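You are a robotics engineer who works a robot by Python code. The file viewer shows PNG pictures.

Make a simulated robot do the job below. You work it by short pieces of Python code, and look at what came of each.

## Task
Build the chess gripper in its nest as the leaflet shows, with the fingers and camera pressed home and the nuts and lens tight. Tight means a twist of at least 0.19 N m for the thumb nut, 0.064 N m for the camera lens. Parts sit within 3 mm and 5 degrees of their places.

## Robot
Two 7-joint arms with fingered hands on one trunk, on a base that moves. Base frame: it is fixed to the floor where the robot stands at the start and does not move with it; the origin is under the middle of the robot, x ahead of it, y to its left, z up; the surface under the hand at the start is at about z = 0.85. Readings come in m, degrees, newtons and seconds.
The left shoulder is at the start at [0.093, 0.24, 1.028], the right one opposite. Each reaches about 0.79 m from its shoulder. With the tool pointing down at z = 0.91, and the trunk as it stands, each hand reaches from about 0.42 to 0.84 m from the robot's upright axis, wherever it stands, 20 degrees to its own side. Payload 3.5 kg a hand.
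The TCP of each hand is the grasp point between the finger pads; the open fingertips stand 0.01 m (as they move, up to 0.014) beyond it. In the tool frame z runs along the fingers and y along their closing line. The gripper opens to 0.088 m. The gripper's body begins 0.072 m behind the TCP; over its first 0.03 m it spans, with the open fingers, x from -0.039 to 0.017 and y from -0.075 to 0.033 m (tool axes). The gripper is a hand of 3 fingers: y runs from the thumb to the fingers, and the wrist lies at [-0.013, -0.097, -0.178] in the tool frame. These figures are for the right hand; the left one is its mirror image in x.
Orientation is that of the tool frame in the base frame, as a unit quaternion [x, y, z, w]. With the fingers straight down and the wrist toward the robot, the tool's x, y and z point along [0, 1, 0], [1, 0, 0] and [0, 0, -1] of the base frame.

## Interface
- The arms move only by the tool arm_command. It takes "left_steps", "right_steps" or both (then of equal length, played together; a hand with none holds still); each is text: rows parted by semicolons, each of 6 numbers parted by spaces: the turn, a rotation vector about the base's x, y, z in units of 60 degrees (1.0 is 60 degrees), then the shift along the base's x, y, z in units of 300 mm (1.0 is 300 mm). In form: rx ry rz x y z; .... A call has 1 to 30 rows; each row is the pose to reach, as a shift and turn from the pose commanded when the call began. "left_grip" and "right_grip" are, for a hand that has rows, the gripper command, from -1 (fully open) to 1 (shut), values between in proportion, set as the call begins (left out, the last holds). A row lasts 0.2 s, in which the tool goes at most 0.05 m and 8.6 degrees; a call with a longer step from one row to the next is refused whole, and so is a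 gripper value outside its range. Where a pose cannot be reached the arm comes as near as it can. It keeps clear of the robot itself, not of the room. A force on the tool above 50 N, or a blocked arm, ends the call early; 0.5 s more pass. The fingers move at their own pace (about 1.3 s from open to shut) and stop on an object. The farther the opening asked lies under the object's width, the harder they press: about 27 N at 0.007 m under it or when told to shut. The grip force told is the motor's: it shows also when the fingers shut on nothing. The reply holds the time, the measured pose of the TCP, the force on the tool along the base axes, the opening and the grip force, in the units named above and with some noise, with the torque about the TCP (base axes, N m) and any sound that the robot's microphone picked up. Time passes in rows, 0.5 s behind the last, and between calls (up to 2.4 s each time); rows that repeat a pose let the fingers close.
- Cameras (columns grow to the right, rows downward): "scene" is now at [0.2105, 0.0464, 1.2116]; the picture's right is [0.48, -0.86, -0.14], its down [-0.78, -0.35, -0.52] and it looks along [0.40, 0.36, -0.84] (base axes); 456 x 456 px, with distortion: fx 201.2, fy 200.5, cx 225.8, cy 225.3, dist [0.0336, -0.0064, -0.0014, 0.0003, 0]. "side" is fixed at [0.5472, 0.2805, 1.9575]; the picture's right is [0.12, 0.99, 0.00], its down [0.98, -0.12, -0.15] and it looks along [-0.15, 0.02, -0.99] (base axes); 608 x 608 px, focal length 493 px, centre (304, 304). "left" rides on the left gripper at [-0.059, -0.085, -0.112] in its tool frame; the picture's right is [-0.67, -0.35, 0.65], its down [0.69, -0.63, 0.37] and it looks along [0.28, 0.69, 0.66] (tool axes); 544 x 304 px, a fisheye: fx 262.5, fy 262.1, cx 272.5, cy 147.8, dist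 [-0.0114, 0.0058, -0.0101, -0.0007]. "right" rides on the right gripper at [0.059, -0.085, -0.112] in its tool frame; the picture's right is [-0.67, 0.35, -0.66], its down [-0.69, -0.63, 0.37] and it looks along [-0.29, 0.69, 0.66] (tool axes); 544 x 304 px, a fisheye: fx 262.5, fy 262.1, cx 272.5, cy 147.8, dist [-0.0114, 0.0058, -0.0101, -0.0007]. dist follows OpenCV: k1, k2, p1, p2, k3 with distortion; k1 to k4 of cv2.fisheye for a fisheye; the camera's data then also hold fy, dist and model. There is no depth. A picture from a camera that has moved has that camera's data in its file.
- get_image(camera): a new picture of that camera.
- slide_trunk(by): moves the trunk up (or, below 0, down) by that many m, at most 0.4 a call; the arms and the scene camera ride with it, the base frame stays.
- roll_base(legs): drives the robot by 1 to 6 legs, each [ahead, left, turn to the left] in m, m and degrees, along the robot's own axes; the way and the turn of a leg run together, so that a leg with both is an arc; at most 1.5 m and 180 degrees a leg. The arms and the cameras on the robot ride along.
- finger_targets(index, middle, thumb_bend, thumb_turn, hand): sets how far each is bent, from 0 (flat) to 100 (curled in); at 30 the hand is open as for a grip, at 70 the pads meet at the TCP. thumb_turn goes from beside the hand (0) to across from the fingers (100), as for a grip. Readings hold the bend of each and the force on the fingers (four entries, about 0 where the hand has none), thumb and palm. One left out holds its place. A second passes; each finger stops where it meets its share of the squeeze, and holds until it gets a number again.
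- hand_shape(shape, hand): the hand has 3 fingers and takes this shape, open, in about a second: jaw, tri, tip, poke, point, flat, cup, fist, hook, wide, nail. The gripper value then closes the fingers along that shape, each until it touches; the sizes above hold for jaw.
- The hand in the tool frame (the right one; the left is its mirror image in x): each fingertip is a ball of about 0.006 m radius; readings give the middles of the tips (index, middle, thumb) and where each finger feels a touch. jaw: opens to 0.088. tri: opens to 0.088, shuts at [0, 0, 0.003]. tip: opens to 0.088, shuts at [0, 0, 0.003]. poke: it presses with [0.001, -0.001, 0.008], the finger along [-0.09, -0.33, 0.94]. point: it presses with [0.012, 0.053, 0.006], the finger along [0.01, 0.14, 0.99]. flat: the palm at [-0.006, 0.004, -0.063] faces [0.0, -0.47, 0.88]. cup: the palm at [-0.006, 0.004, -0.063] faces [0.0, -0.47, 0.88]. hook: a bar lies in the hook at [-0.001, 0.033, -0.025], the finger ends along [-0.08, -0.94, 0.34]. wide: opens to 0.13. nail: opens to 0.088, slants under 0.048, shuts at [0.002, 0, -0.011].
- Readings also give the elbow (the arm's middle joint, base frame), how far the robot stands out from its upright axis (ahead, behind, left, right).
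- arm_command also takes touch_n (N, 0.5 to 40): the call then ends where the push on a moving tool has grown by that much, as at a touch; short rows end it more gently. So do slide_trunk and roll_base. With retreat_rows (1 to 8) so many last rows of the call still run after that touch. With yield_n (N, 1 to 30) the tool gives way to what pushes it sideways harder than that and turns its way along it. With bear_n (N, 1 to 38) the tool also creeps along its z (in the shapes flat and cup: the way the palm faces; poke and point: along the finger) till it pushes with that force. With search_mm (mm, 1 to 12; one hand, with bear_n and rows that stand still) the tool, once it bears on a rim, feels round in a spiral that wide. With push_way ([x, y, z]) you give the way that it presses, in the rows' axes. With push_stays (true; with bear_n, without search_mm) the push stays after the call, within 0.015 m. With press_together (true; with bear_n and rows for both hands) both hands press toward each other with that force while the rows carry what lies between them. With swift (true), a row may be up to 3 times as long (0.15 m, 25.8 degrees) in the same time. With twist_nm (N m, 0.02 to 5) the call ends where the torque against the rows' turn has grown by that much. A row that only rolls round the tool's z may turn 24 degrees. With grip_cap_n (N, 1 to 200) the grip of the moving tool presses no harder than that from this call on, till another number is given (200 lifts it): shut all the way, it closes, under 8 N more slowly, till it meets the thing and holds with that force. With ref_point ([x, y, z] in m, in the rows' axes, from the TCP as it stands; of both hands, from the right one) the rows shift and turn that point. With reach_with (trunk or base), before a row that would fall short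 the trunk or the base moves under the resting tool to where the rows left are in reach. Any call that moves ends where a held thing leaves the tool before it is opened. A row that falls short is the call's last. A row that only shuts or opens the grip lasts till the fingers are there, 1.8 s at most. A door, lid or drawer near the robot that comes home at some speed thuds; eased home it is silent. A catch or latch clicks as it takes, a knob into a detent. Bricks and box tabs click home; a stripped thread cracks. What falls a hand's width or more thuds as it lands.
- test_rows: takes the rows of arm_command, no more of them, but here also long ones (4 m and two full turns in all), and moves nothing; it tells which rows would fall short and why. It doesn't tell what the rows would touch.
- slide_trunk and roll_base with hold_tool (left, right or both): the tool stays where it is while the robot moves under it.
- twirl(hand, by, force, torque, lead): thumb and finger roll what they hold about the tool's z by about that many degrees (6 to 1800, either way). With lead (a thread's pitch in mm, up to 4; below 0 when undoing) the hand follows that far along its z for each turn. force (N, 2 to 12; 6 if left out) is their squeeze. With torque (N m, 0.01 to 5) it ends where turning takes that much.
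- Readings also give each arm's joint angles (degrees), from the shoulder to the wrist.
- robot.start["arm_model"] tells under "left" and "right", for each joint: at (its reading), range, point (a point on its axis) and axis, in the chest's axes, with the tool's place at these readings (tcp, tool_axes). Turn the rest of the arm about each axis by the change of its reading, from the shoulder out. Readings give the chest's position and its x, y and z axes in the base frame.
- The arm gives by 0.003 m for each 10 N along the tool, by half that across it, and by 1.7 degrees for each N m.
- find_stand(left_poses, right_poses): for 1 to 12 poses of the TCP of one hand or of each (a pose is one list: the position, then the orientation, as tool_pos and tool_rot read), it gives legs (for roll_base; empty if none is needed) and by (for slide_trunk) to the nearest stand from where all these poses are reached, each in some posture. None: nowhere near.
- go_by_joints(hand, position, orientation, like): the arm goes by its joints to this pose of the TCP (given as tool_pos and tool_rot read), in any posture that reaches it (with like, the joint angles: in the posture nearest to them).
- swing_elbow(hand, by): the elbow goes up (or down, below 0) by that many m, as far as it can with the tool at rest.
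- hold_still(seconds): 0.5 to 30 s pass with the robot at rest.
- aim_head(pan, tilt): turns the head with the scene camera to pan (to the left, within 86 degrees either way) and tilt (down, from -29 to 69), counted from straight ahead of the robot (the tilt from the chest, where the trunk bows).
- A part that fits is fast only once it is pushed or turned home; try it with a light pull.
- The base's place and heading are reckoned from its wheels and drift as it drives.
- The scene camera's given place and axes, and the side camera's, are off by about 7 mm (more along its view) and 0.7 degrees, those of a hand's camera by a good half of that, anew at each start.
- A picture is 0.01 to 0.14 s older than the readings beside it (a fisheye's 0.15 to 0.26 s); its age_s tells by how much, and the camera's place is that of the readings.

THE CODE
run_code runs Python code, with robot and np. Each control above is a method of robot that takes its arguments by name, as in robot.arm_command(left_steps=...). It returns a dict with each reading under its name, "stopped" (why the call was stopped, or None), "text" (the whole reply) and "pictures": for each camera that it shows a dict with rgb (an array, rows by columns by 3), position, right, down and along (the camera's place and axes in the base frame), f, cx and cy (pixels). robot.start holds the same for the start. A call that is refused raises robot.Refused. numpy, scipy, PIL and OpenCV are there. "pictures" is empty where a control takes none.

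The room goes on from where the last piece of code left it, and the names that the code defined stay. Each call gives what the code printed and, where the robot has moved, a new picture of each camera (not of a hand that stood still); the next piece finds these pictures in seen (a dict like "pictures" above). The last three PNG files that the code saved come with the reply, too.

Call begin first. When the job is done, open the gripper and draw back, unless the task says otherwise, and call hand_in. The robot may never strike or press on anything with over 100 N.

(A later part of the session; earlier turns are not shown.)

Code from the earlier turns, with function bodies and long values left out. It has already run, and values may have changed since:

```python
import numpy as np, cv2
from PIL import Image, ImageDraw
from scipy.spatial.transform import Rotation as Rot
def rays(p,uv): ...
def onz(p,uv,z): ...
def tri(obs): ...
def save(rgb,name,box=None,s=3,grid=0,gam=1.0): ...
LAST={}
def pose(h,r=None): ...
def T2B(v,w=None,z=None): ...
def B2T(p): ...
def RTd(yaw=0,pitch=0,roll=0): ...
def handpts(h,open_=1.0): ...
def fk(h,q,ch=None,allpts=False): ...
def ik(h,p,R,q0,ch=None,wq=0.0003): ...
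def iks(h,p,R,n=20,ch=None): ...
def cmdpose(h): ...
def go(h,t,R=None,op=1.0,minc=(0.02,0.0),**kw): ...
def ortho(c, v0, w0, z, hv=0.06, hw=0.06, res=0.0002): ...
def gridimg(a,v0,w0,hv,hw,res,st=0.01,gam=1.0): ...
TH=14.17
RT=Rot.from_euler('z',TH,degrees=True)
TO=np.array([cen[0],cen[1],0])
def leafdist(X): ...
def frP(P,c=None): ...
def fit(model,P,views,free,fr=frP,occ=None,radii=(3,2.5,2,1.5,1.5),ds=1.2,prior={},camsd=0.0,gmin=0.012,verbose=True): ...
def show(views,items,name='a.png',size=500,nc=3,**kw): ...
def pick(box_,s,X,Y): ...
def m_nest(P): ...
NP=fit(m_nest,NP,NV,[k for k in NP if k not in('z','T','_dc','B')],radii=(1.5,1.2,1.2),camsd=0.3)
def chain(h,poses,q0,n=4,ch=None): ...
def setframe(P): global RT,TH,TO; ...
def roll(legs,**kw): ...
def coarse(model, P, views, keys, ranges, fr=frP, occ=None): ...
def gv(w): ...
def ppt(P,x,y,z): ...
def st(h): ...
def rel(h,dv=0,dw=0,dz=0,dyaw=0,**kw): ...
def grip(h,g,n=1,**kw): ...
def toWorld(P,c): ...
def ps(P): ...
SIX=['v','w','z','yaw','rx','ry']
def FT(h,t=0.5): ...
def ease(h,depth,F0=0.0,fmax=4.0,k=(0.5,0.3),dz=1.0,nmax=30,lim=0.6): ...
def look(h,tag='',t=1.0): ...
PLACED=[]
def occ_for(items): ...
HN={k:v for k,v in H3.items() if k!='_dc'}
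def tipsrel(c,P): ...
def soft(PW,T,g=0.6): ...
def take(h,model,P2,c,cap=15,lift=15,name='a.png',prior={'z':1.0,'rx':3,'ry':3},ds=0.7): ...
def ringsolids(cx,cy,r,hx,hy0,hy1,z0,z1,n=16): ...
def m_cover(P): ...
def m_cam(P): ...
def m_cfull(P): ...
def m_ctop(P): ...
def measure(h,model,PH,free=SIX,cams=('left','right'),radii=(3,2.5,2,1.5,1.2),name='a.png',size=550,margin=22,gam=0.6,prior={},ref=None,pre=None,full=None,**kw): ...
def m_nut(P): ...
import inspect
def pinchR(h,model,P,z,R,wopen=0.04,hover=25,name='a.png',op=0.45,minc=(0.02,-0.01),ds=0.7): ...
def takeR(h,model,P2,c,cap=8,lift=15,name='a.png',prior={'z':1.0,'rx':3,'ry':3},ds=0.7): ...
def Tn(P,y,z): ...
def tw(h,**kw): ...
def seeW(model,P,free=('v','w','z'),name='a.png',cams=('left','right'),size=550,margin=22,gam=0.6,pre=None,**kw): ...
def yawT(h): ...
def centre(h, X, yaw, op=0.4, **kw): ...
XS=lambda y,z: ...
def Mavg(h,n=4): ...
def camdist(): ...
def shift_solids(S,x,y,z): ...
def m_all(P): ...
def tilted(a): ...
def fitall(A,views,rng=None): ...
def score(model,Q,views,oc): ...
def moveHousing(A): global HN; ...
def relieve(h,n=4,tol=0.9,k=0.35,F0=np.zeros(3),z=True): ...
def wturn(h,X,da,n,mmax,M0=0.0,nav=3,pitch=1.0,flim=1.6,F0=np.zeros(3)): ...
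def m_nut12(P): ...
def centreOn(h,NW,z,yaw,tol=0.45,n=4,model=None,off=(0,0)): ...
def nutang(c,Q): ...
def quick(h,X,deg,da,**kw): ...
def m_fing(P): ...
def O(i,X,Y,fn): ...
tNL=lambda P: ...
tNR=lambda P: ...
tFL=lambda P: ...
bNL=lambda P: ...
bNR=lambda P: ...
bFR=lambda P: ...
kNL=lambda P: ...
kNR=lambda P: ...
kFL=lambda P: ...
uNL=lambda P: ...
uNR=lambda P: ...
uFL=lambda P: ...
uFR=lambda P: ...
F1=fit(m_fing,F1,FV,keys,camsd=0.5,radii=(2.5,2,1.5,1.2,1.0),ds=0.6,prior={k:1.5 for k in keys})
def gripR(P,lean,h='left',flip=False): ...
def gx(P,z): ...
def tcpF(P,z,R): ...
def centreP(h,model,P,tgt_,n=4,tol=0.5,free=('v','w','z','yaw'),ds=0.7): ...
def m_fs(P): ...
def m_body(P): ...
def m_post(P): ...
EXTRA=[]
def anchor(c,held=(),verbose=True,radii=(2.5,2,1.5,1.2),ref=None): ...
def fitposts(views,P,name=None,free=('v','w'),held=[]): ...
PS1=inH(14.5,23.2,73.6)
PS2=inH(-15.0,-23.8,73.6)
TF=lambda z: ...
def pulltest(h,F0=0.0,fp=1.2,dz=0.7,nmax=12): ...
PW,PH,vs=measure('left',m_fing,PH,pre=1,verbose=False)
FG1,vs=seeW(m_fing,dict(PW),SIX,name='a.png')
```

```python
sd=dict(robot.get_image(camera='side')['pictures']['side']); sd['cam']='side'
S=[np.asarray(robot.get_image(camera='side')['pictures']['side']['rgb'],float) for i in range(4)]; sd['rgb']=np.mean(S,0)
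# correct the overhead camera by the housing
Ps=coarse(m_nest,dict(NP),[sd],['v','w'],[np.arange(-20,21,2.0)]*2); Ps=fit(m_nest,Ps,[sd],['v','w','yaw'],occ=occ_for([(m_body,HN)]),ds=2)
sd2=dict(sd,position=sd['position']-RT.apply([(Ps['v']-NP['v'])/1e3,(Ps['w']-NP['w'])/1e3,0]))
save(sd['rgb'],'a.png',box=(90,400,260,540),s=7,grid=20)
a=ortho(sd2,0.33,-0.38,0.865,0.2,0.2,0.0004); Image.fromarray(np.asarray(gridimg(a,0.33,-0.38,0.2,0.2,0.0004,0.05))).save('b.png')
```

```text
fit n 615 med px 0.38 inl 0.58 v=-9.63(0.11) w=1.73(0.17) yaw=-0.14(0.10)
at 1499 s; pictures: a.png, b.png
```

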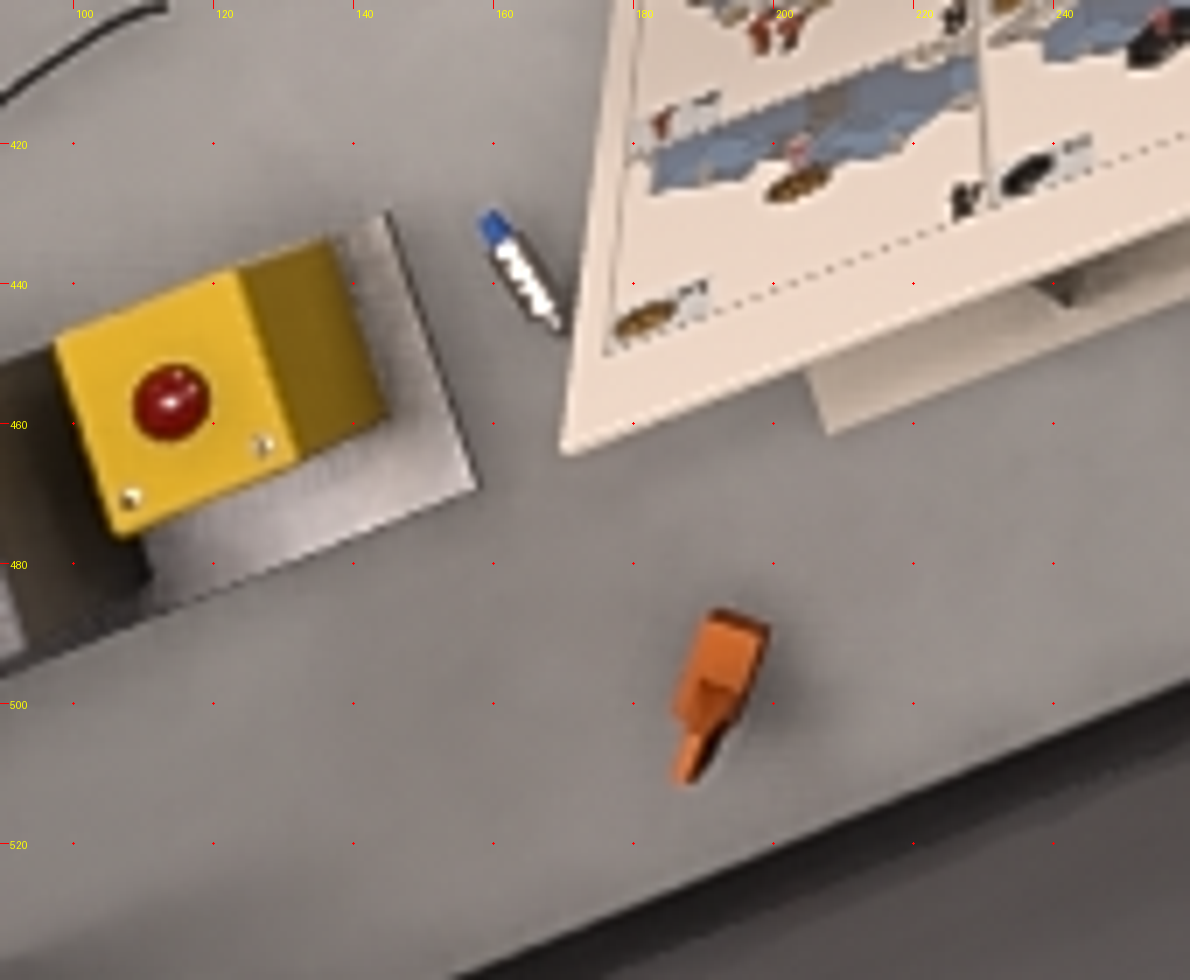

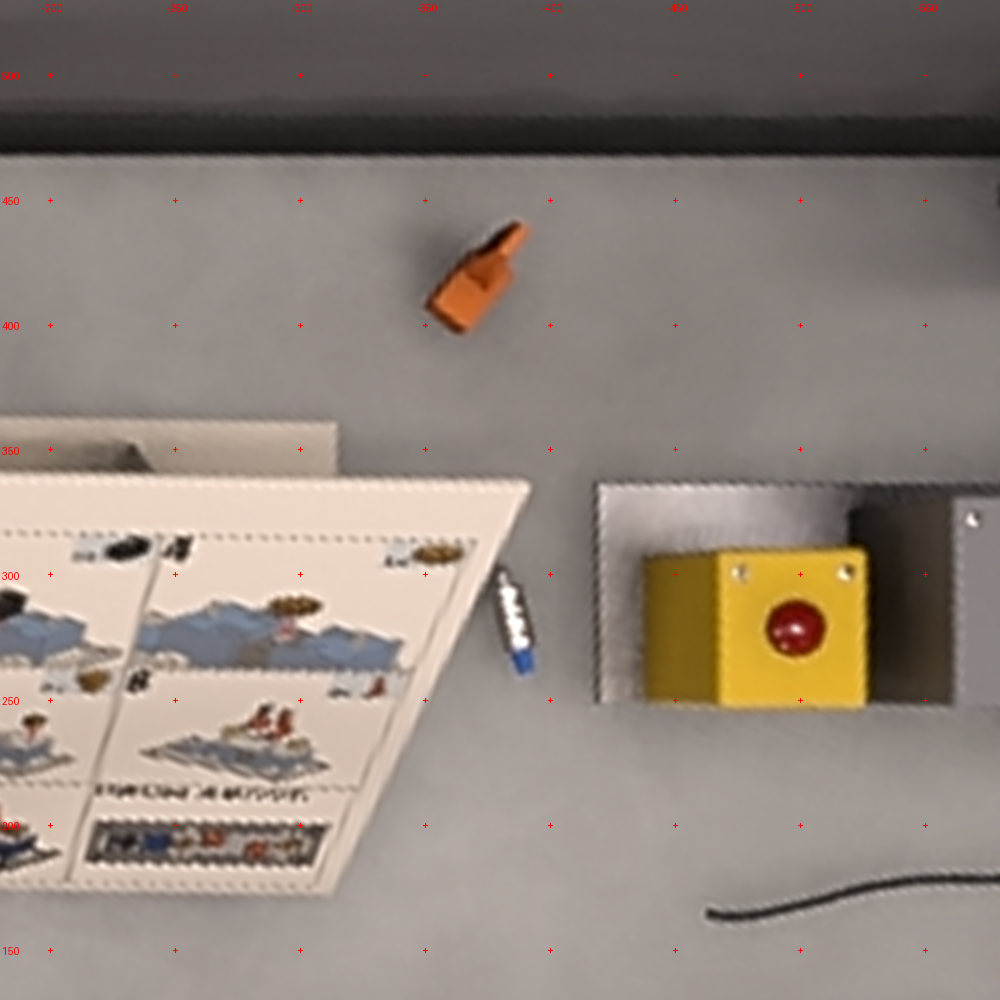

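```python
F2=dict(F1,v=414,w=-366,yaw=50)
F2=coarse(m_fing,F2,[sd2],['v','w','yaw'],[np.arange(-6,6.1,1.5)]*2+[np.arange(-12,12.1,4)]); F2=fit(m_fing,F2,[sd2],['v','w','yaw'],radii=(1.5,1.2,1),ds=1.0); F2.pop('_dc')
show([sd2],[(m_fing,F2)],'a.png',size=600,margin=8,gam=0.9)
# yellow box height from its corners
for uv in [(90+385/7,400+415/7)]:
    b=B2T(onz(sd2,uv,0.853)); print('box foot',b)
for z in(0.90,0.92,0.94): print(z,B2T(onz(sd2,(90+298/7,400+458/7),z)))
def segd(X,a,b):
    a=np.array(a,float); e=np.array(b,float)-a; s=np.clip((X-a)@e/(e@e),0,1); return np.linalg.norm(X-a-s[:,None]*e,axis=1)
def boxd(X,lo,hi): return np.linalg.norm(X-np.clip(X,lo,hi),axis=1)
def obsd(X):
    D={}
    D['housing']=boxd(X,[-0.026,-0.098,0.85],[0.026,0.034,0.916])
    D['nuts']=np.minimum(segd(X,ppt(HN,0,53.2,57),ppt(HN,0,53.2,80)),segd(X,ppt(HN,0,-53.2,57),ppt(HN,0,-53.2,80)))-0.014
    for i,(m,P) in enumerate(EXTRA):
        if m is m_fing: D['fing%d'%i]=segd(X,ppt(P,2,-8,10),ppt(P,8,-8,68))-0.008
    D['ybox']=boxd(X,[0.24,-0.75,0.85],[0.315,-0.43,0.955])
    D['wall']=0.485-X[:,0]
    D['leaf']=leafdist(T2B(X)); D['stand']=boxd(X,[0.19,-0.316,0.85],[0.365,0.11,0.86])
    return D
def obst(h,p,R,op=0.3):
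    P=handpts(h,op); X=B2T(p+R.apply(P[:,:3])); return {k:round(float((d-P[:,3]).min()),3) for k,d in obsd(X).items()}
def tcpF(P,z,R): return B2T(T2B(ppt(P,gx(P,z),-8.2,z))-R.apply([0,-0.0005,0.003]))
print(B2T(np.r_[LAST['robot x, y, heading'][:2],0]))
for lean in(25,35,45,55):
    R=RTd(F2['yaw']-90,0,lean); t=tcpF(F2,45,R); o=obst('right',T2B(t),R); print(lean,{k:o[k] for k in('ybox','wall','leaf')})
    for d in[(0.1,-0.15),(0.1,-0.25),(0.06,-0.2),(0.1,-0.35)]:
        s=iks('right',T2B(t-np.r_[d,0]),R,n=8); print('    ',d,[np.round(x[0] if isinstance(x,tuple) else x,0) for x in s][:2])
```

```text
fit n 533 med px 0.25 inl 0.86 v=415.05(0.15) w=-369.08(0.16) yaw=48.96(0.73)
box foot [ 0.3077 -0.4419  0.853 ]
0.9 [ 0.3087 -0.4535  0.9   ]
0.92 [ 0.3081 -0.4461  0.92  ]
0.94 [ 0.3075 -0.4387  0.94  ]
[-0.4684  0.0066  0.    ]
25 {'ybox': 0.028, 'wall': 0.024, 'leaf': -0.004}
     (0.1, -0.15) [array([104.,  46., -84.,  54.,  84., -63., 107.]), array([ 81.,  22.,  -4.,  53.,  35., -90.,  87.])]
     (0.1, -0.25) [array([113.,  33., -99.,  48.,  92., -62., 116.]), array([ 88.,  17., -17.,  47.,  36., -90.,  99.])]
     (0.06, -0.2) [array([ 110.,   20., -115.,   11.,  -84.,   54., -126.]), array([ 109.,   21., -105.,   11.,  115.,  -55.,   84.])]
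     (0.1, -0.35) [array([111.,  11., -84.,  22.,  85., -69., 110.]), array([ 111.,   11.,  -87.,   22., -128.,   68., -107.])]
35 {'ybox': 0.006, 'wall': 0.027, 'leaf': 0.015}
     (0.1, -0.15) [array([ 109.,   51., -100.,   62.,   82.,  -45.,  117.]), array([ 76.,  17.,   9.,  61.,  28., -85.,  81.])]
     (0.1, -0.25) [array([ 113.,   39., -102.,   59.,   81.,  -51.,  129.]), array([ 80.,  17., -13.,  58.,  33., -85., 101.])]
     (0.06, -0.2) [array([100.,  35., -74.,  38.,  76., -54., 103.]), array([ 88.,  16.,   1.,  37.,  24., -70.,  83.])]
     (0.1, -0.35) [array([106.,  23., -79.,  45.,  71., -66., 128.]), array([ 88.,   2.,  -4.,  44.,  15., -80., 102.])]
45 {'ybox': -0.016, 'wall': 0.03, 'leaf': 0.033}
     (0.1, -0.15) [array([104.,  56., -95.,  68.,  67., -37., 128.]), array([ 73.,   8.,  26.,  67.,  21., -78.,  70.])]
     (0.1, -0.25) [array([ 94.,  42., -70.,  66.,  57., -58., 132.]), array([ 74.,  14.,  -5.,  65.,  27., -77.,  98.])]
     (0.06, -0.2) [array([ 104.,   41.,  -93.,   49., -123.,   37.,  -81.]), array([ 110.,   40., -109.,   49.,   83.,  -30.,  120.])]
     (0.1, -0.35) [array([ 99.,  28., -72.,  56.,  56., -62., 138.]), array([ 111.,   29.,  -98.,   56., -139.,   51.,  -60.])]
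55 {'ybox': -0.037, 'wall': 0.033, 'leaf': 0.047}
     (0.1, -0.15) [array([ 65.,  21.,   5.,  70.,  36., -66.,  85.]), array([ 70.,   5.,  31.,  71.,  23., -70.,  65.])]
     (0.1, -0.25) [array([ 69.,  16.,  -6.,  70.,  27., -66., 100.]), array([ 83.,  41., -55.,  70.,  43., -54., 134.])]
     (0.06, -0.2) [array([ 93.,  44., -73.,  54.,  55., -35., 126.]), array([ 75.,  14.,   8.,  53.,  25., -57.,  81.])]
     (0.1, -0.35) [array([ 75.,   5.,  -9.,  61.,  14., -65., 108.]), array([ 96.,  31., -73.,  62.,  43., -55., 150.])]
at 1499 s; pictures: a.png
```

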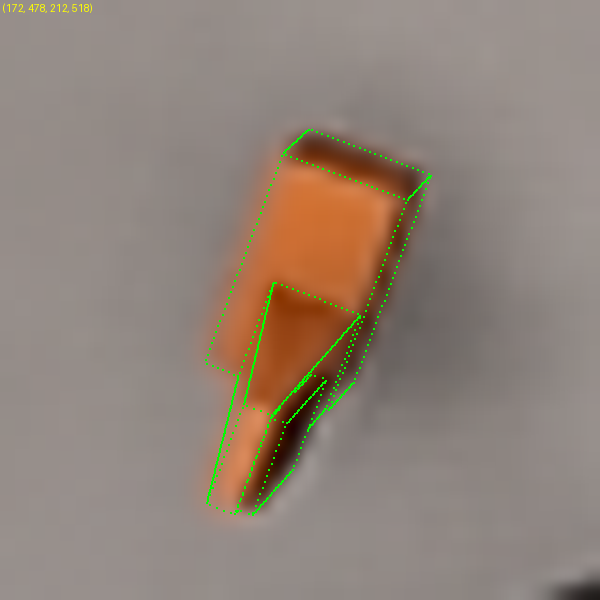

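```python
_go0=go
def go(h,t,R=None,op=1.0,minc=(0.02,0.0),mino=0.008,skip=(),**kw):
    p=T2B(t); p0,R0=cmdpose(h); R=R0 if R is None else R; rv=(R*R0.inv()).as_rotvec()
    O=[obst(h,p0+(p-p0)*s,Rot.from_rotvec(rv*s)*R0,op) for s in np.linspace(0.05,1,20)]
    m={k:min(o[k] for o in O) for k in O[0] if k!='leaf' and k not in skip}
    bad={k:v for k,v in m.items() if v<mino}
    if bad: raise RuntimeError('obstacle %s'%bad)
    return _go0(h,t,R,op=op,minc=minc,**kw)
go('right',np.array([0.05,-0.16,1.0]),RTd(30),op=0.15,step=0.02)
go('right',np.array([0.02,-0.22,1.06]),RTd(0),op=0.15,step=0.025)
go('left',np.array([0.02,0.33,1.05]),RTd(10),op=0.3,step=0.03)
print(LAST['stands out'],LAST['robot x, y, heading'],TH)
roll([[0.0,-0.20,0],[0.085,0,0]])
st('left'); st('right')
```

```text
[0.528, 0.256, 0.584, 0.537] [-0.182, 0.1609, 13.1] 14.30949634486477
roll None [-0.0575, -0.0129, 13.2] [-0.3908 -0.1926  0.    ]
left T [  98.4  135.2 1048.6] F [-0.1 -0.1  0.1] M [ 0.   -0.02 -0.02] w 0.027 gf 0.2 ff [0.0, 0.0, 0.0, 0.1, 0.1, 0.0] tips [[0.0, 21.1, 4.5], [6.6, -3.4, -40.3], [-0.8, -20.9, 3.0]]
right T [  96.5 -415.7 1060.9] F [0.  0.1 0.3] M [ 0.01  0.02 -0.02] w 0.0111 gf 0.0 ff [0.1, 0.0, 0.0, 0.0, 0.0, 0.0] tips [[-0.2, 12.2, 3.1], [-7.1, -3.5, -38.8], [0.2, -12.3, 2.8]]
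at 1508 s; pictures: scene, right, left, side
```

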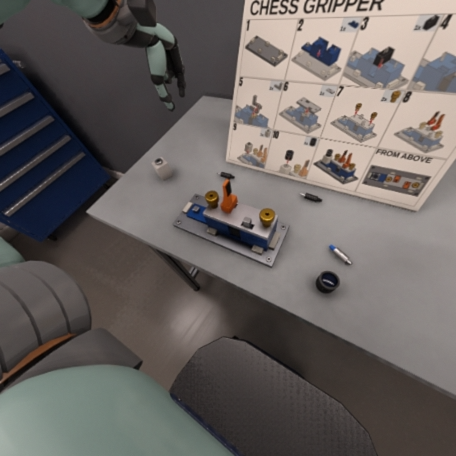

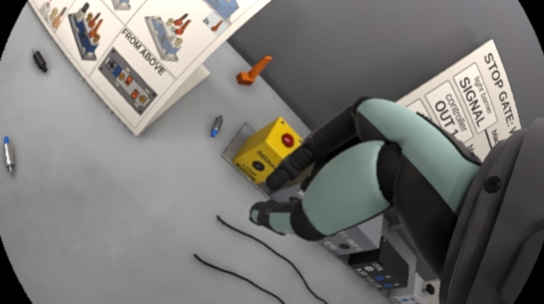

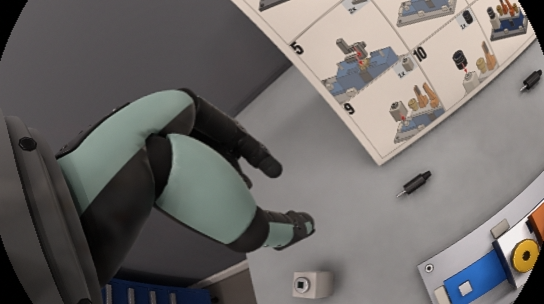

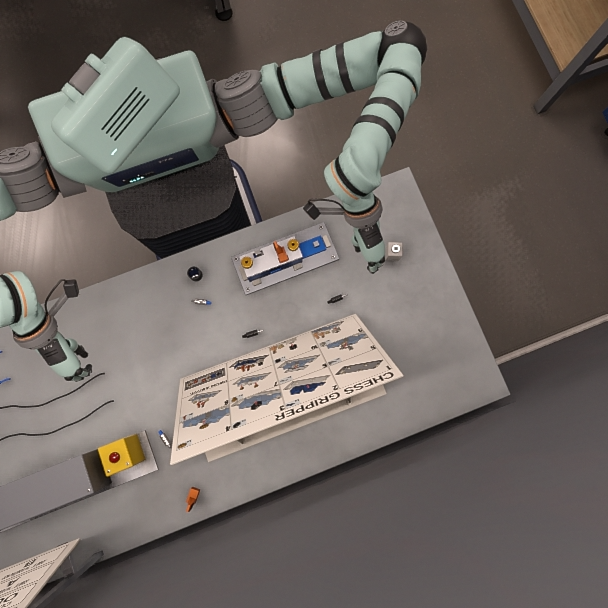

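```python
def reloc3(views,rng=7):
    oc=occ_for([(m_nest,NP),(m_post,PS1),(m_post,PS2)]+EXTRA)
    P=coarse(m_body,HN,views,['v','w'],[np.arange(-rng,rng+.1,1.0)]*2,occ=oc)
    P=fit(m_body,P,views,['v','w','yaw'],occ=oc,radii=(2.5,2,1.5,1.2),camsd=0.4,prior={'yaw':0.5})
    dy=P['yaw']-HN['yaw']; o=np.array([P['v'],P['w'],0])-Rot.from_euler('z',dy,degrees=True).apply([HN['v'],HN['w'],0])
    print('frame shift',o.round(1),round(dy,2)); setframe(dict(v=o[0],w=o[1],yaw=dy))
    for c in views: c['frame']=(TO.copy(),RT)
go('left',np.array([0.05,0.10,1.01]),RTd(-10),op=0.3,step=0.02); v1=look('left')
reloc3([v1])
r1=look('right',t=0)
go('right',np.array([0.2,-0.45,1.06]),RTd(-10),op=0.15,step=0.02); r2=look('right')
save(r1['rgb'],'a.png',box=(110,0,330,200),s=5,grid=20,gam=0.7); save(r2['rgb'],'b.png',box=(60,0,340,280),s=4,grid=20,gam=0.7)
show([v1],[(m_body,HN,frP,occ_for(EXTRA))],'c.png',size=600,margin=10,gam=0.6)
```

```text
fit n 1338 med px 0.36 inl 0.77 v=-2.21(0.40) w=-27.03(0.40) yaw=0.29(0.04)
 cam shifts [[0.0, 0.0, 0.9]]
frame shift [-1.5  5.6  0. ] 0.21
at 1514 s; pictures: scene, right, left, side, a.png, b.png, c.png
```

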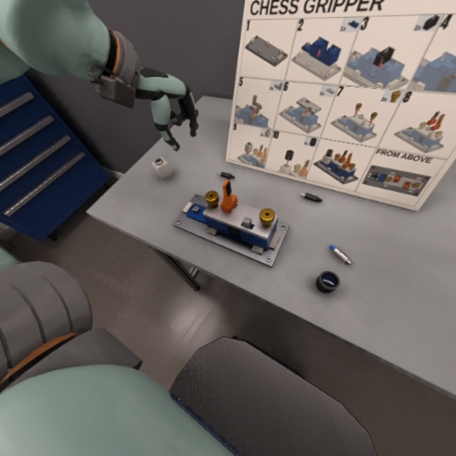

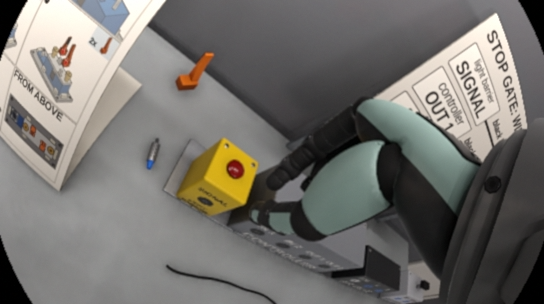

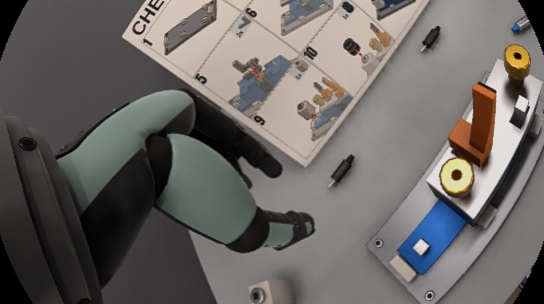

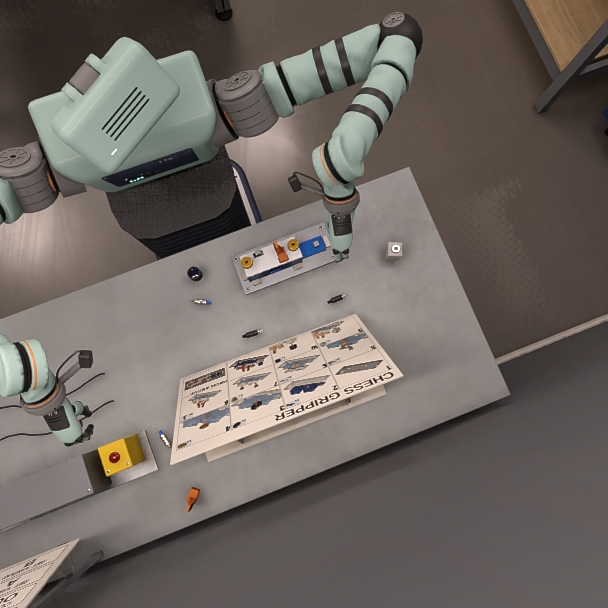

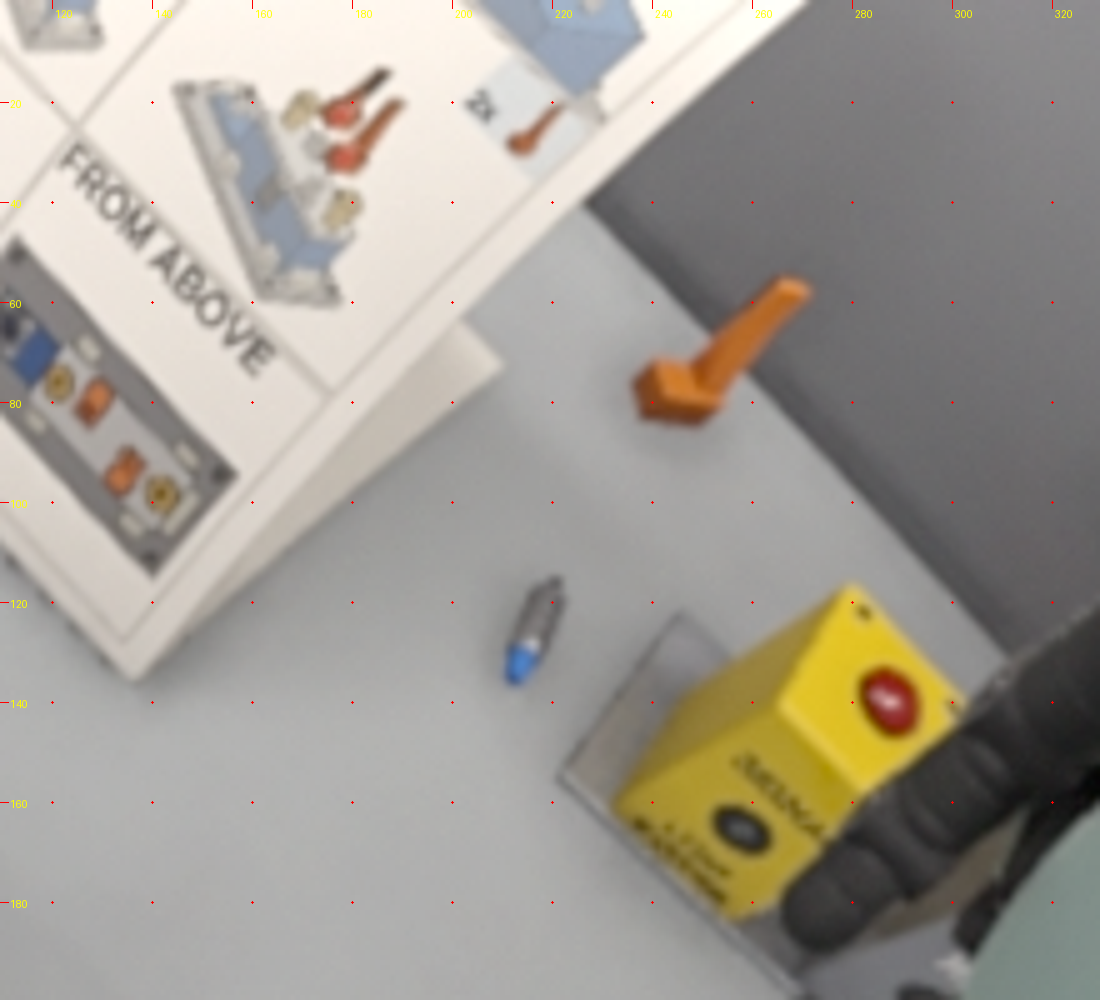

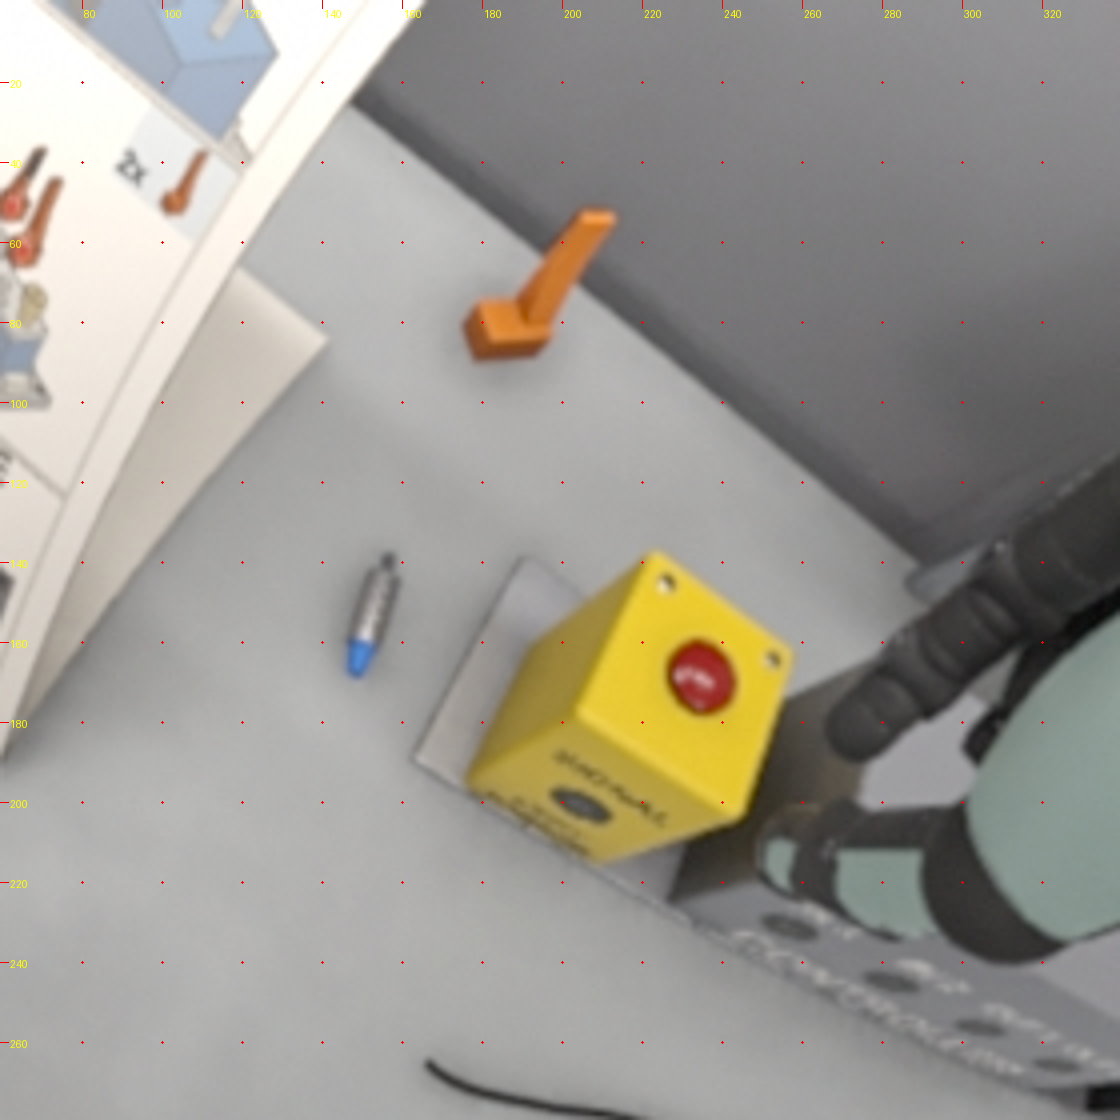

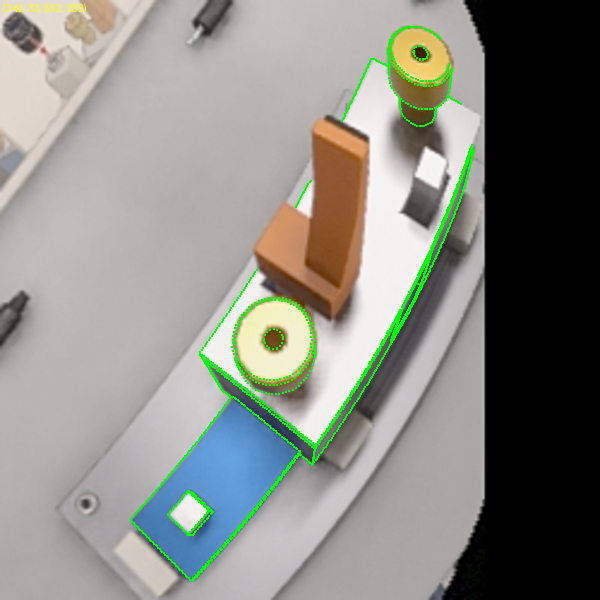

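```python
pa=lambda X,Y:pick((110,0),5,X,Y); pb=lambda X,Y:pick((60,0),4,X,Y)
for nm,a,b in[('box far',(850,582),(655,550)),('box near',(778,708),(578,712)),('lamp',(890,702),(701,677)),('stand',(505,365),(328,340)),('leaf line',(333,393),(66,497))]:
    Xx,e=tri([(r1,pa(*a)),(r2,pb(*b))]); print(nm,B2T(Xx).round(3),e)
print('leaf corner',B2T(onz(r1,pa(133,683),0.853)))
# leaflet edge: intersect edge rays with the sheet's plane
n_=RT.apply([0.262,0,-0.150]); o_=T2B(0.177,0,0.855)
for cc,uv in[(r1,pa(806,2)),(r2,pb(424,2)),(r2,pb(240,262))]:
    d=rays(cc,uv)[0]; print('edge',B2T(cc['position']+d*((o_-cc['position'])@n_)/(d@n_)).round(3))
F2=coarse(m_fing,F2,[r1,r2],['v','w'],[np.arange(-8,8.1,1.0)]*2); F2=fit(m_fing,F2,[r1,r2],['v','w','yaw'],camsd=0.5,ds=0.8); F2.pop('_dc')
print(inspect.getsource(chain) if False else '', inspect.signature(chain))
Rg=RTd(F2['yaw']-90,0,37); tg=tcpF(F2,45,Rg)
way=[(np.array([0.30,-0.45,1.05]),RTd(-30,0,25)),(np.array([tg[0]-0.005,-0.42,1.0]),Rg),(tg+[-0.004,-0.005,0.045],Rg),(tg,Rg)]
q=np.array(LAST['right_joint angles']); p0,R0=cmdpose('right'); print(q)
for t,R in way:
    for s in(0.33,0.66,1.0):
        p=p0+(T2B(t)-p0)*s; Rr=Rot.from_rotvec((R*R0.inv()).as_rotvec()*s)*R0
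        out=ik('right',p,Rr,q); q=out[0]; pts=fk('right',q,allpts=True)
        o=obst('right',p,Rr); print(np.round(q),out[1:],{k:o[k] for k in('ybox','wall','leaf')})
    p0,R0=T2B(t),R
print(pts)
show([r1,r2],[(m_fing,F2)],'a.png',size=500,margin=10)
```

```text
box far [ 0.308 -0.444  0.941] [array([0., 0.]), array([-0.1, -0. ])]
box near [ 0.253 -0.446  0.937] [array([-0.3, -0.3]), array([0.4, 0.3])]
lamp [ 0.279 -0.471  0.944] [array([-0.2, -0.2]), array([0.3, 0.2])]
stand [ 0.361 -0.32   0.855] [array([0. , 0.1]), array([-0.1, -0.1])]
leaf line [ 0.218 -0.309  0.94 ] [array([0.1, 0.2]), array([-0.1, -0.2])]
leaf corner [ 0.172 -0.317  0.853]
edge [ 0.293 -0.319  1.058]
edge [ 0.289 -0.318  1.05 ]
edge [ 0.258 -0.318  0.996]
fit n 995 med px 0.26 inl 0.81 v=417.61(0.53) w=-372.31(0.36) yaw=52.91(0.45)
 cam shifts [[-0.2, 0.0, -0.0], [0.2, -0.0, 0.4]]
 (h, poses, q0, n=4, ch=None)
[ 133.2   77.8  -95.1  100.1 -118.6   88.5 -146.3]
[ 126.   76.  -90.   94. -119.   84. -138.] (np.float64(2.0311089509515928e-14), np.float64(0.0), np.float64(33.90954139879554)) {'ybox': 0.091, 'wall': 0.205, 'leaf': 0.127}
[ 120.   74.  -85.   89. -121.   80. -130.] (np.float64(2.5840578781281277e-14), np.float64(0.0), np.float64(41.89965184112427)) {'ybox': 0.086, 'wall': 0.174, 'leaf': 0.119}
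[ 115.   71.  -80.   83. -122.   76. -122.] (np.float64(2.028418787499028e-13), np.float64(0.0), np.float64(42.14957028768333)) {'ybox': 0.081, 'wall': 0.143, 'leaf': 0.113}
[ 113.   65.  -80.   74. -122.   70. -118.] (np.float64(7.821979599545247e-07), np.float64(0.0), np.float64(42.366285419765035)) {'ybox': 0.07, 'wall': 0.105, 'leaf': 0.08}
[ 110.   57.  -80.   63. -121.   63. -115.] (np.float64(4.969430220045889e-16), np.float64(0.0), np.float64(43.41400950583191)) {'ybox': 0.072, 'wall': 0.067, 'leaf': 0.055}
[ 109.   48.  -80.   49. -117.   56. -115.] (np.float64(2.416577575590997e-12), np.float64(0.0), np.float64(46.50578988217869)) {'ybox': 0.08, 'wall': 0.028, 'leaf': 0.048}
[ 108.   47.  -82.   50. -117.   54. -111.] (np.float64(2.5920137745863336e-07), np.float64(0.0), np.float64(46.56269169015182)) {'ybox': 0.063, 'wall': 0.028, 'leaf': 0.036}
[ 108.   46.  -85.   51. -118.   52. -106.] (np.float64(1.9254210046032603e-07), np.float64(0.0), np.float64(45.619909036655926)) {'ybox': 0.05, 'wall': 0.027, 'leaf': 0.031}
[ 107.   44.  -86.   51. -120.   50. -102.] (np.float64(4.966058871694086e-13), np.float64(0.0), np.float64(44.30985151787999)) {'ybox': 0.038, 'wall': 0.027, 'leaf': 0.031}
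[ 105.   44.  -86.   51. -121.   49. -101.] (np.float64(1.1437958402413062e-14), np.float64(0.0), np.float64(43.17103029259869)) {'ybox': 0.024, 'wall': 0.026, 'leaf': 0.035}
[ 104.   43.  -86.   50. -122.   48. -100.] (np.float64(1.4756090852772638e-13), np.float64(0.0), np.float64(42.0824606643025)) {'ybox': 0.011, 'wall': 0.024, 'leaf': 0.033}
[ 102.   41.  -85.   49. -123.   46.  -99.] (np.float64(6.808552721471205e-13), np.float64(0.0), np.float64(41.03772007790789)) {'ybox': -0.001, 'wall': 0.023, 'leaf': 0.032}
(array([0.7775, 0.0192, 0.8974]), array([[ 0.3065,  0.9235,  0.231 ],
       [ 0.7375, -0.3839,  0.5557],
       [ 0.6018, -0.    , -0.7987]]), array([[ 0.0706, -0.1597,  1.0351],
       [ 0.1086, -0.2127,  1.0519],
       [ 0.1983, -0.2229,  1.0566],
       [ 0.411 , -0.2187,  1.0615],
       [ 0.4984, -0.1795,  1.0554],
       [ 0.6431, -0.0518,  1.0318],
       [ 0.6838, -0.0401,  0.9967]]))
at 1514 s; pictures: a.png
```

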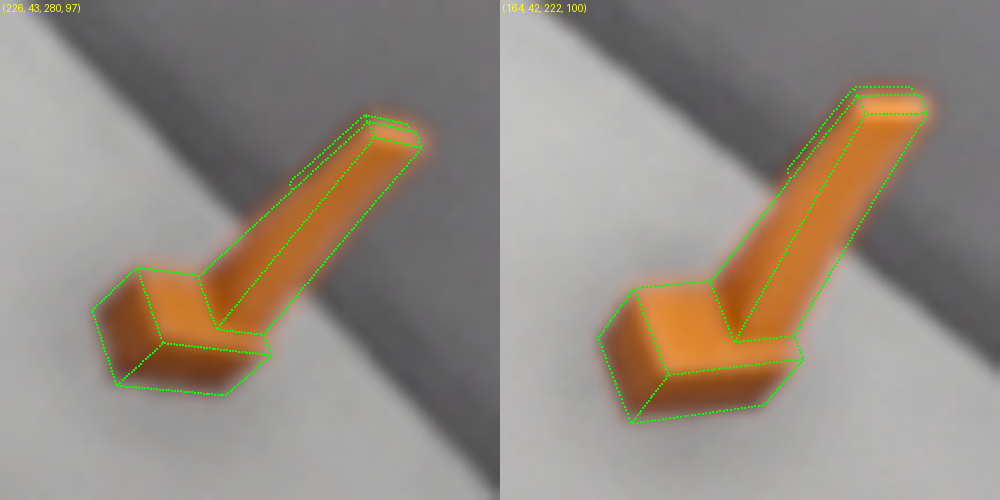

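```python
_obsd0=obsd
def obsd(X):
    D=_obsd0(X); D['ybox']=np.minimum(boxd(X,[0.25,-0.75,0.85],[0.311,-0.441,0.942]),np.linalg.norm(X-[0.279,-0.471,0.944],axis=1)-0.014); return D
Rg=RTd(F2['yaw']-90,0,33); zg=46; tg=tcpF(F2,zg,Rg); print(obst('right',T2B(tg),Rg))
grip('right',gv(0.028))
go('right',np.array([0.30,-0.45,1.05]),RTd(-30,0,25),op=0.25,step=0.02); print(B2T(LAST['right_elbow']))
go('right',np.array([tg[0]-0.005,-0.42,1.0]),Rg,op=0.25,step=0.015); print(B2T(LAST['right_elbow']))
r3=look('right')
go('right',tg+[-0.004,-0.006,0.048],Rg,op=0.25,step=0.01,minc=(0.01,0),touch_n=3); print(B2T(LAST['right_elbow']))
c=look('right'); P1=fit(m_fing,F2,[r3,c],['v','w','yaw'],ds=0.7,camsd=0.5); P1.pop('_dc'); print(tipsrel(c,P1)); st('right')
show([r3,c],[(m_fing,P1)],'a.png',size=600,margin=25,gam=0.6)
```

```text
{'housing': 0.358, 'nuts': 0.364, 'fing0': 0.415, 'ybox': 0.026, 'wall': 0.022, 'leaf': 0.024, 'stand': 0.069}
right T [ 201.1 -449.3 1058.5] F [ 0.1 -0.1 -0.2] M [-0.01  0.   -0.01] w 0.0275 gf 0.1 ff [0.1, 0.1, 0.1, 0.0, 0.1, 0.1] tips [[-0.2, 19.2, 2.9], [-7.1, -3.5, -38.8], [-0.2, -19.0, 2.4]]
[-0.0745 -0.6219  1.1675]
[-0.0001 -0.528   1.1152]
[ 0.0092 -0.5129  1.0951]
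fit n 1029 med px 0.14 inl 0.87 v=417.08(0.36) w=-372.52(0.36) yaw=50.61(0.19)
 cam shifts [[-0.6, 0.1, -0.1], [0.6, -0.1, -0.1]]
[[ -0.1 -28.   94.6]
 [-29.4  -6.3 125.8]
 [ -1.8  10.2  95. ]]
right T [ 422.8 -379.7  947. ] F [ 0.2 -0.1  0.2] M [-0.01 -0.02  0.01] w 0.0275 gf 0.1 ff [0.0, 0.0, 0.0, 0.0, 0.0, 0.0] tips [[-0.2, 19.2, 2.9], [-7.1, -3.5, -38.8], [-0.2, -19.0, 2.4]]
at 1525 s; pictures: scene, right, side, a.png
```

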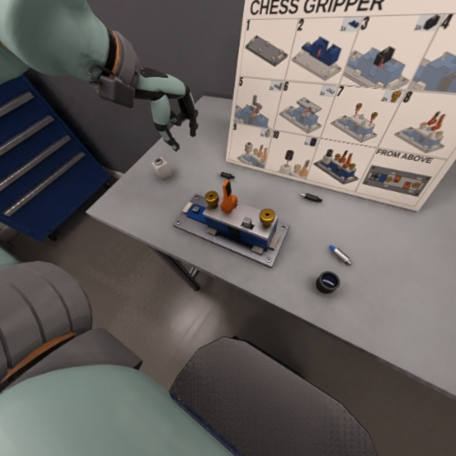

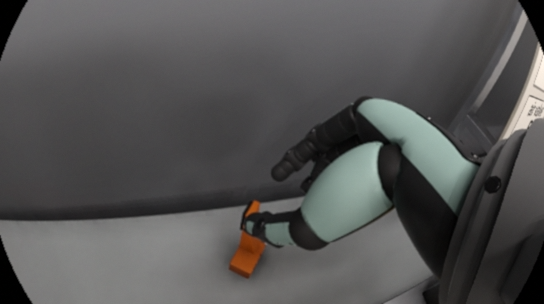

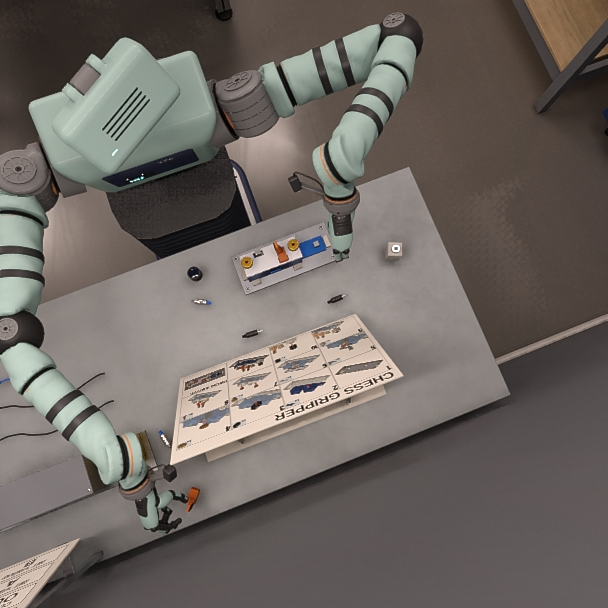

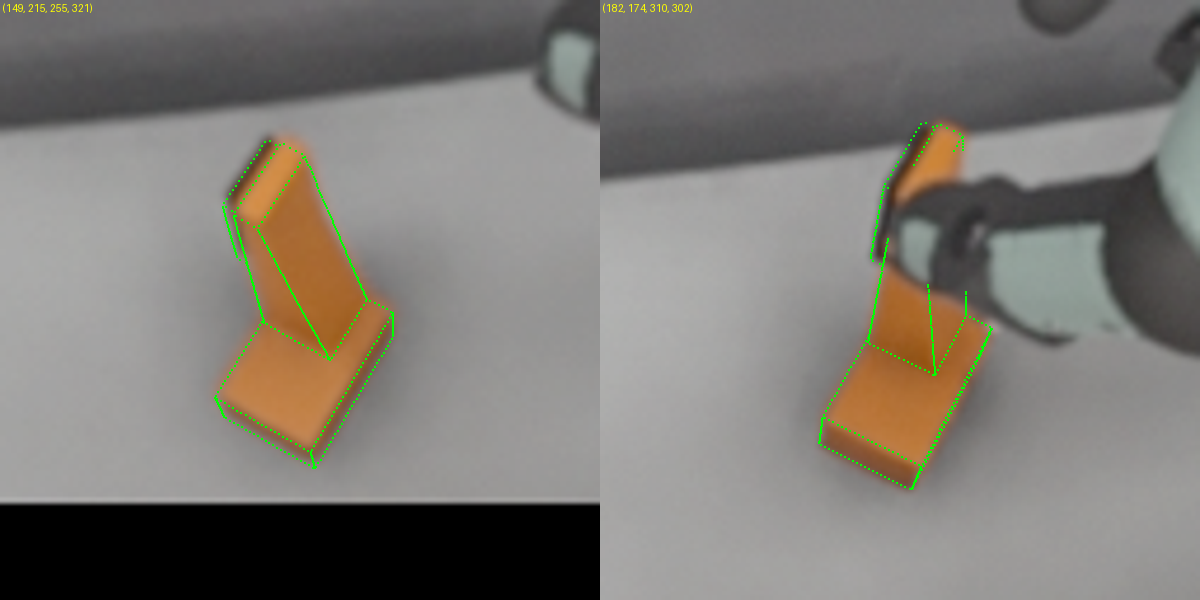

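```python
Rg=RTd(P1['yaw']-90,0,33)
r=go('right',tcpF(P1,zg,Rg),Rg,op=0.25,step=0.004,touch_n=1.5,minc=(0.01,0)); print(r['stopped'],B2T(LAST['right_elbow']))
P2,c=centreP('right',m_fing,P1,(gx(F1,zg),-8.2,zg))
show([c],[(m_fing,P2)],'a.png',size=600,margin=30,gam=0.6); st('right')
```

```text
None [ 0.0143 -0.5047  1.0714]
[[5.0, -29.0, 44.7], [4.8, 9.2, 45.1]] off [0.1 1.7 1.1] yaw 50.9 F [ 0.  -0.  -0.2]
[[5.6, -28.0, 45.2], [5.4, 10.2, 45.5]] off [-0.5  0.7  0.6] yaw 50.9 F [ 0.3 -0.1 -0. ]
[[4.8, -27.3, 46.2], [4.7, 10.9, 46.5]] off [ 0.2  0.  -0.4] yaw 51.1 F [-0.1  0.1  0.4]
right T [ 425.4 -373.4  899.5] F [-0.1  0.1  0.4] M [-0.01 -0.01  0.02] w 0.0275 gf 0.0 ff [0.0, 0.1, 0.0, 0.1, 0.1, 0.0] tips [[-0.2, 19.2, 2.9], [-7.1, -3.5, -38.8], [-0.2, -19.0, 2.4]]
at 1532 s; pictures: scene, right, side, a.png
```

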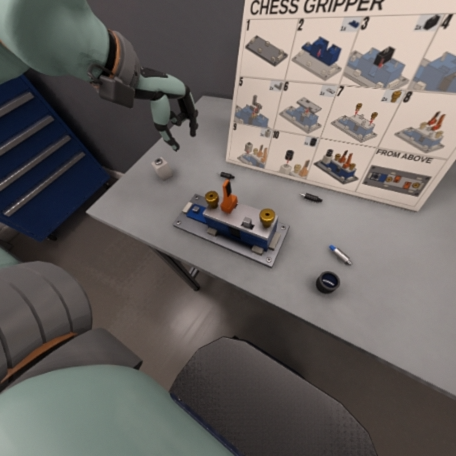

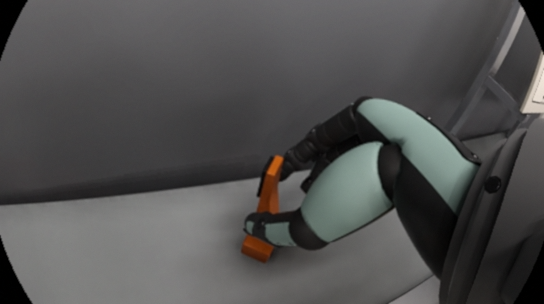

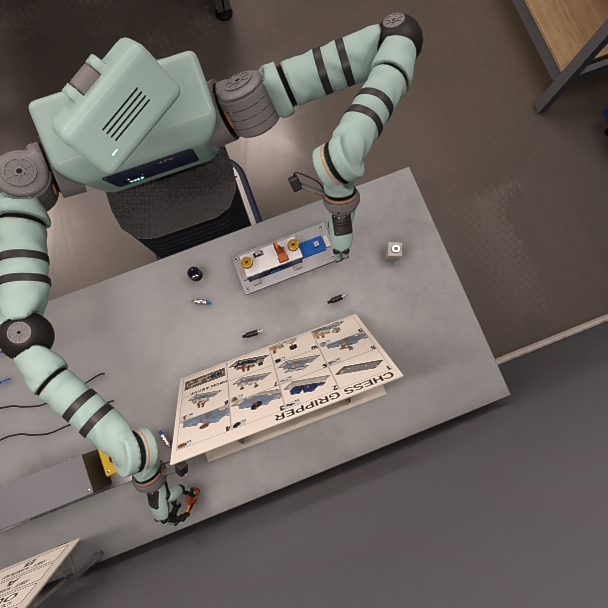

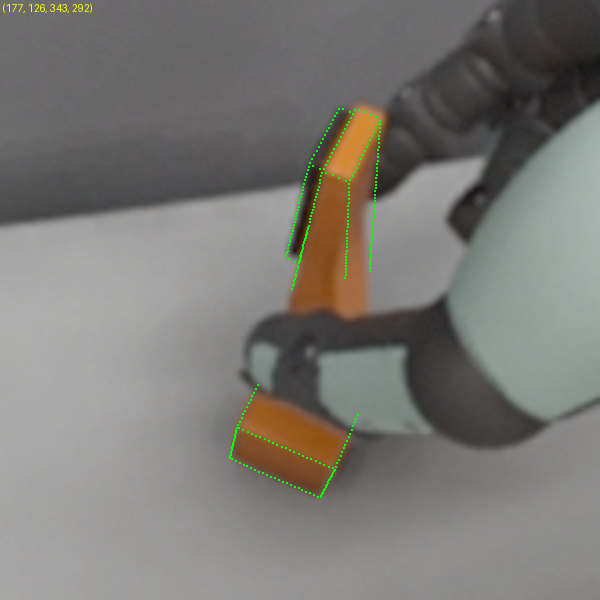

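```python
grip('right',gv(0.019))
PH=take('right',m_fing,P2,c,cap=8,lift=12,prior={'z':1.0,'rx':3,'ry':3,'yaw':3}); print(ps(PH),LAST['right_touch'])
PW=toWorld(PH,dict(tp=pose('right')[0],tR=pose('right')[1]))
if LAST['right_finger forces'][0]>5 and abs(PW['rx'])<6 and abs(PW['ry'])<6:
    go('right',np.array([0.42,-0.385,0.96]),Rg,op=0.2,step=0.01,minc=(0.01,0))
    go('right',np.array([0.415,-0.425,1.04]),Rg,op=0.2,step=0.012,minc=(0.01,0))
    go('right',np.array([0.25,-0.45,1.06]),Rg,op=0.2,step=0.015)
    go('right',np.array([0.10,-0.42,1.04]),RTd(-10,0,33),op=0.2,step=0.015)
    st('right')
```

```text
right T [ 425.4 -373.4  899.5] F [-0.3  0.1 -0.1] M [ 0.02 -0.01  0.02] w 0.0174 gf 0.1 ff [0.0, 0.0, 0.1, 0.0, 0.1, 0.0] tips [[0.2, 14.7, 2.9], [-7.2, -2.9, -39.3], [0.5, -16.3, 3.3]]
right T [ 425.6 -373.6  899.6] F [-0.1  0.2 -0.2] M [ 0.    0.   -0.01] w 0.0122 gf 7.8 ff [6.1, 0.1, 0.1, 0.0, 6.0, 0.0] tips [[1.4, 11.9, 3.5], [-6.6, -2.7, -45.0], [0.5, -10.8, 1.7]]
right T [ 425.1 -375.   911.6] F [ 0.  -0.3 -0. ] M [-0.01  0.01 -0.02] w 0.0122 gf 8.1 ff [5.9, 0.0, 0.1, 0.1, 6.0, 0.0] tips [[1.4, 11.9, 3.5], [-7.4, -2.8, -48.2], [0.5, -10.8, 1.7]]
fit n 360 med px 0.21 inl 0.86 v=-9.02(0.22) w=-27.67(0.36) z=-37.96(0.54) yaw=91.89(0.46) rx=1.79(0.40) ry=31.65(0.16)
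world v=417.08 w=-371.50 z=864.96 yaw=52.34 rx=0.63 ry=-1.42 [[6.1, -20.5, 44.9], [5.0, 2.3, 45.6]]
v=-9.02 w=-27.67 z=-37.96 yaw=91.89 rx=1.79 ry=31.65 [[0.001, 0.008, 0.0036], None, [0.0011, -0.0063, 0.0022]]
right T [ 102.  -419.9 1039.9] F [ 0.  -0.3 -0. ] M [-0.03 -0.03 -0.02] w 0.0106 gf 8.1 ff [5.9, 0.0, 0.0, 0.1, 6.0, 0.0] tips [[1.4, 11.9, 3.5], [-6.3, -2.3, -49.9], [1.0, -10.7, 1.2]]
at 1547 s; pictures: scene, right, side, a.png
```

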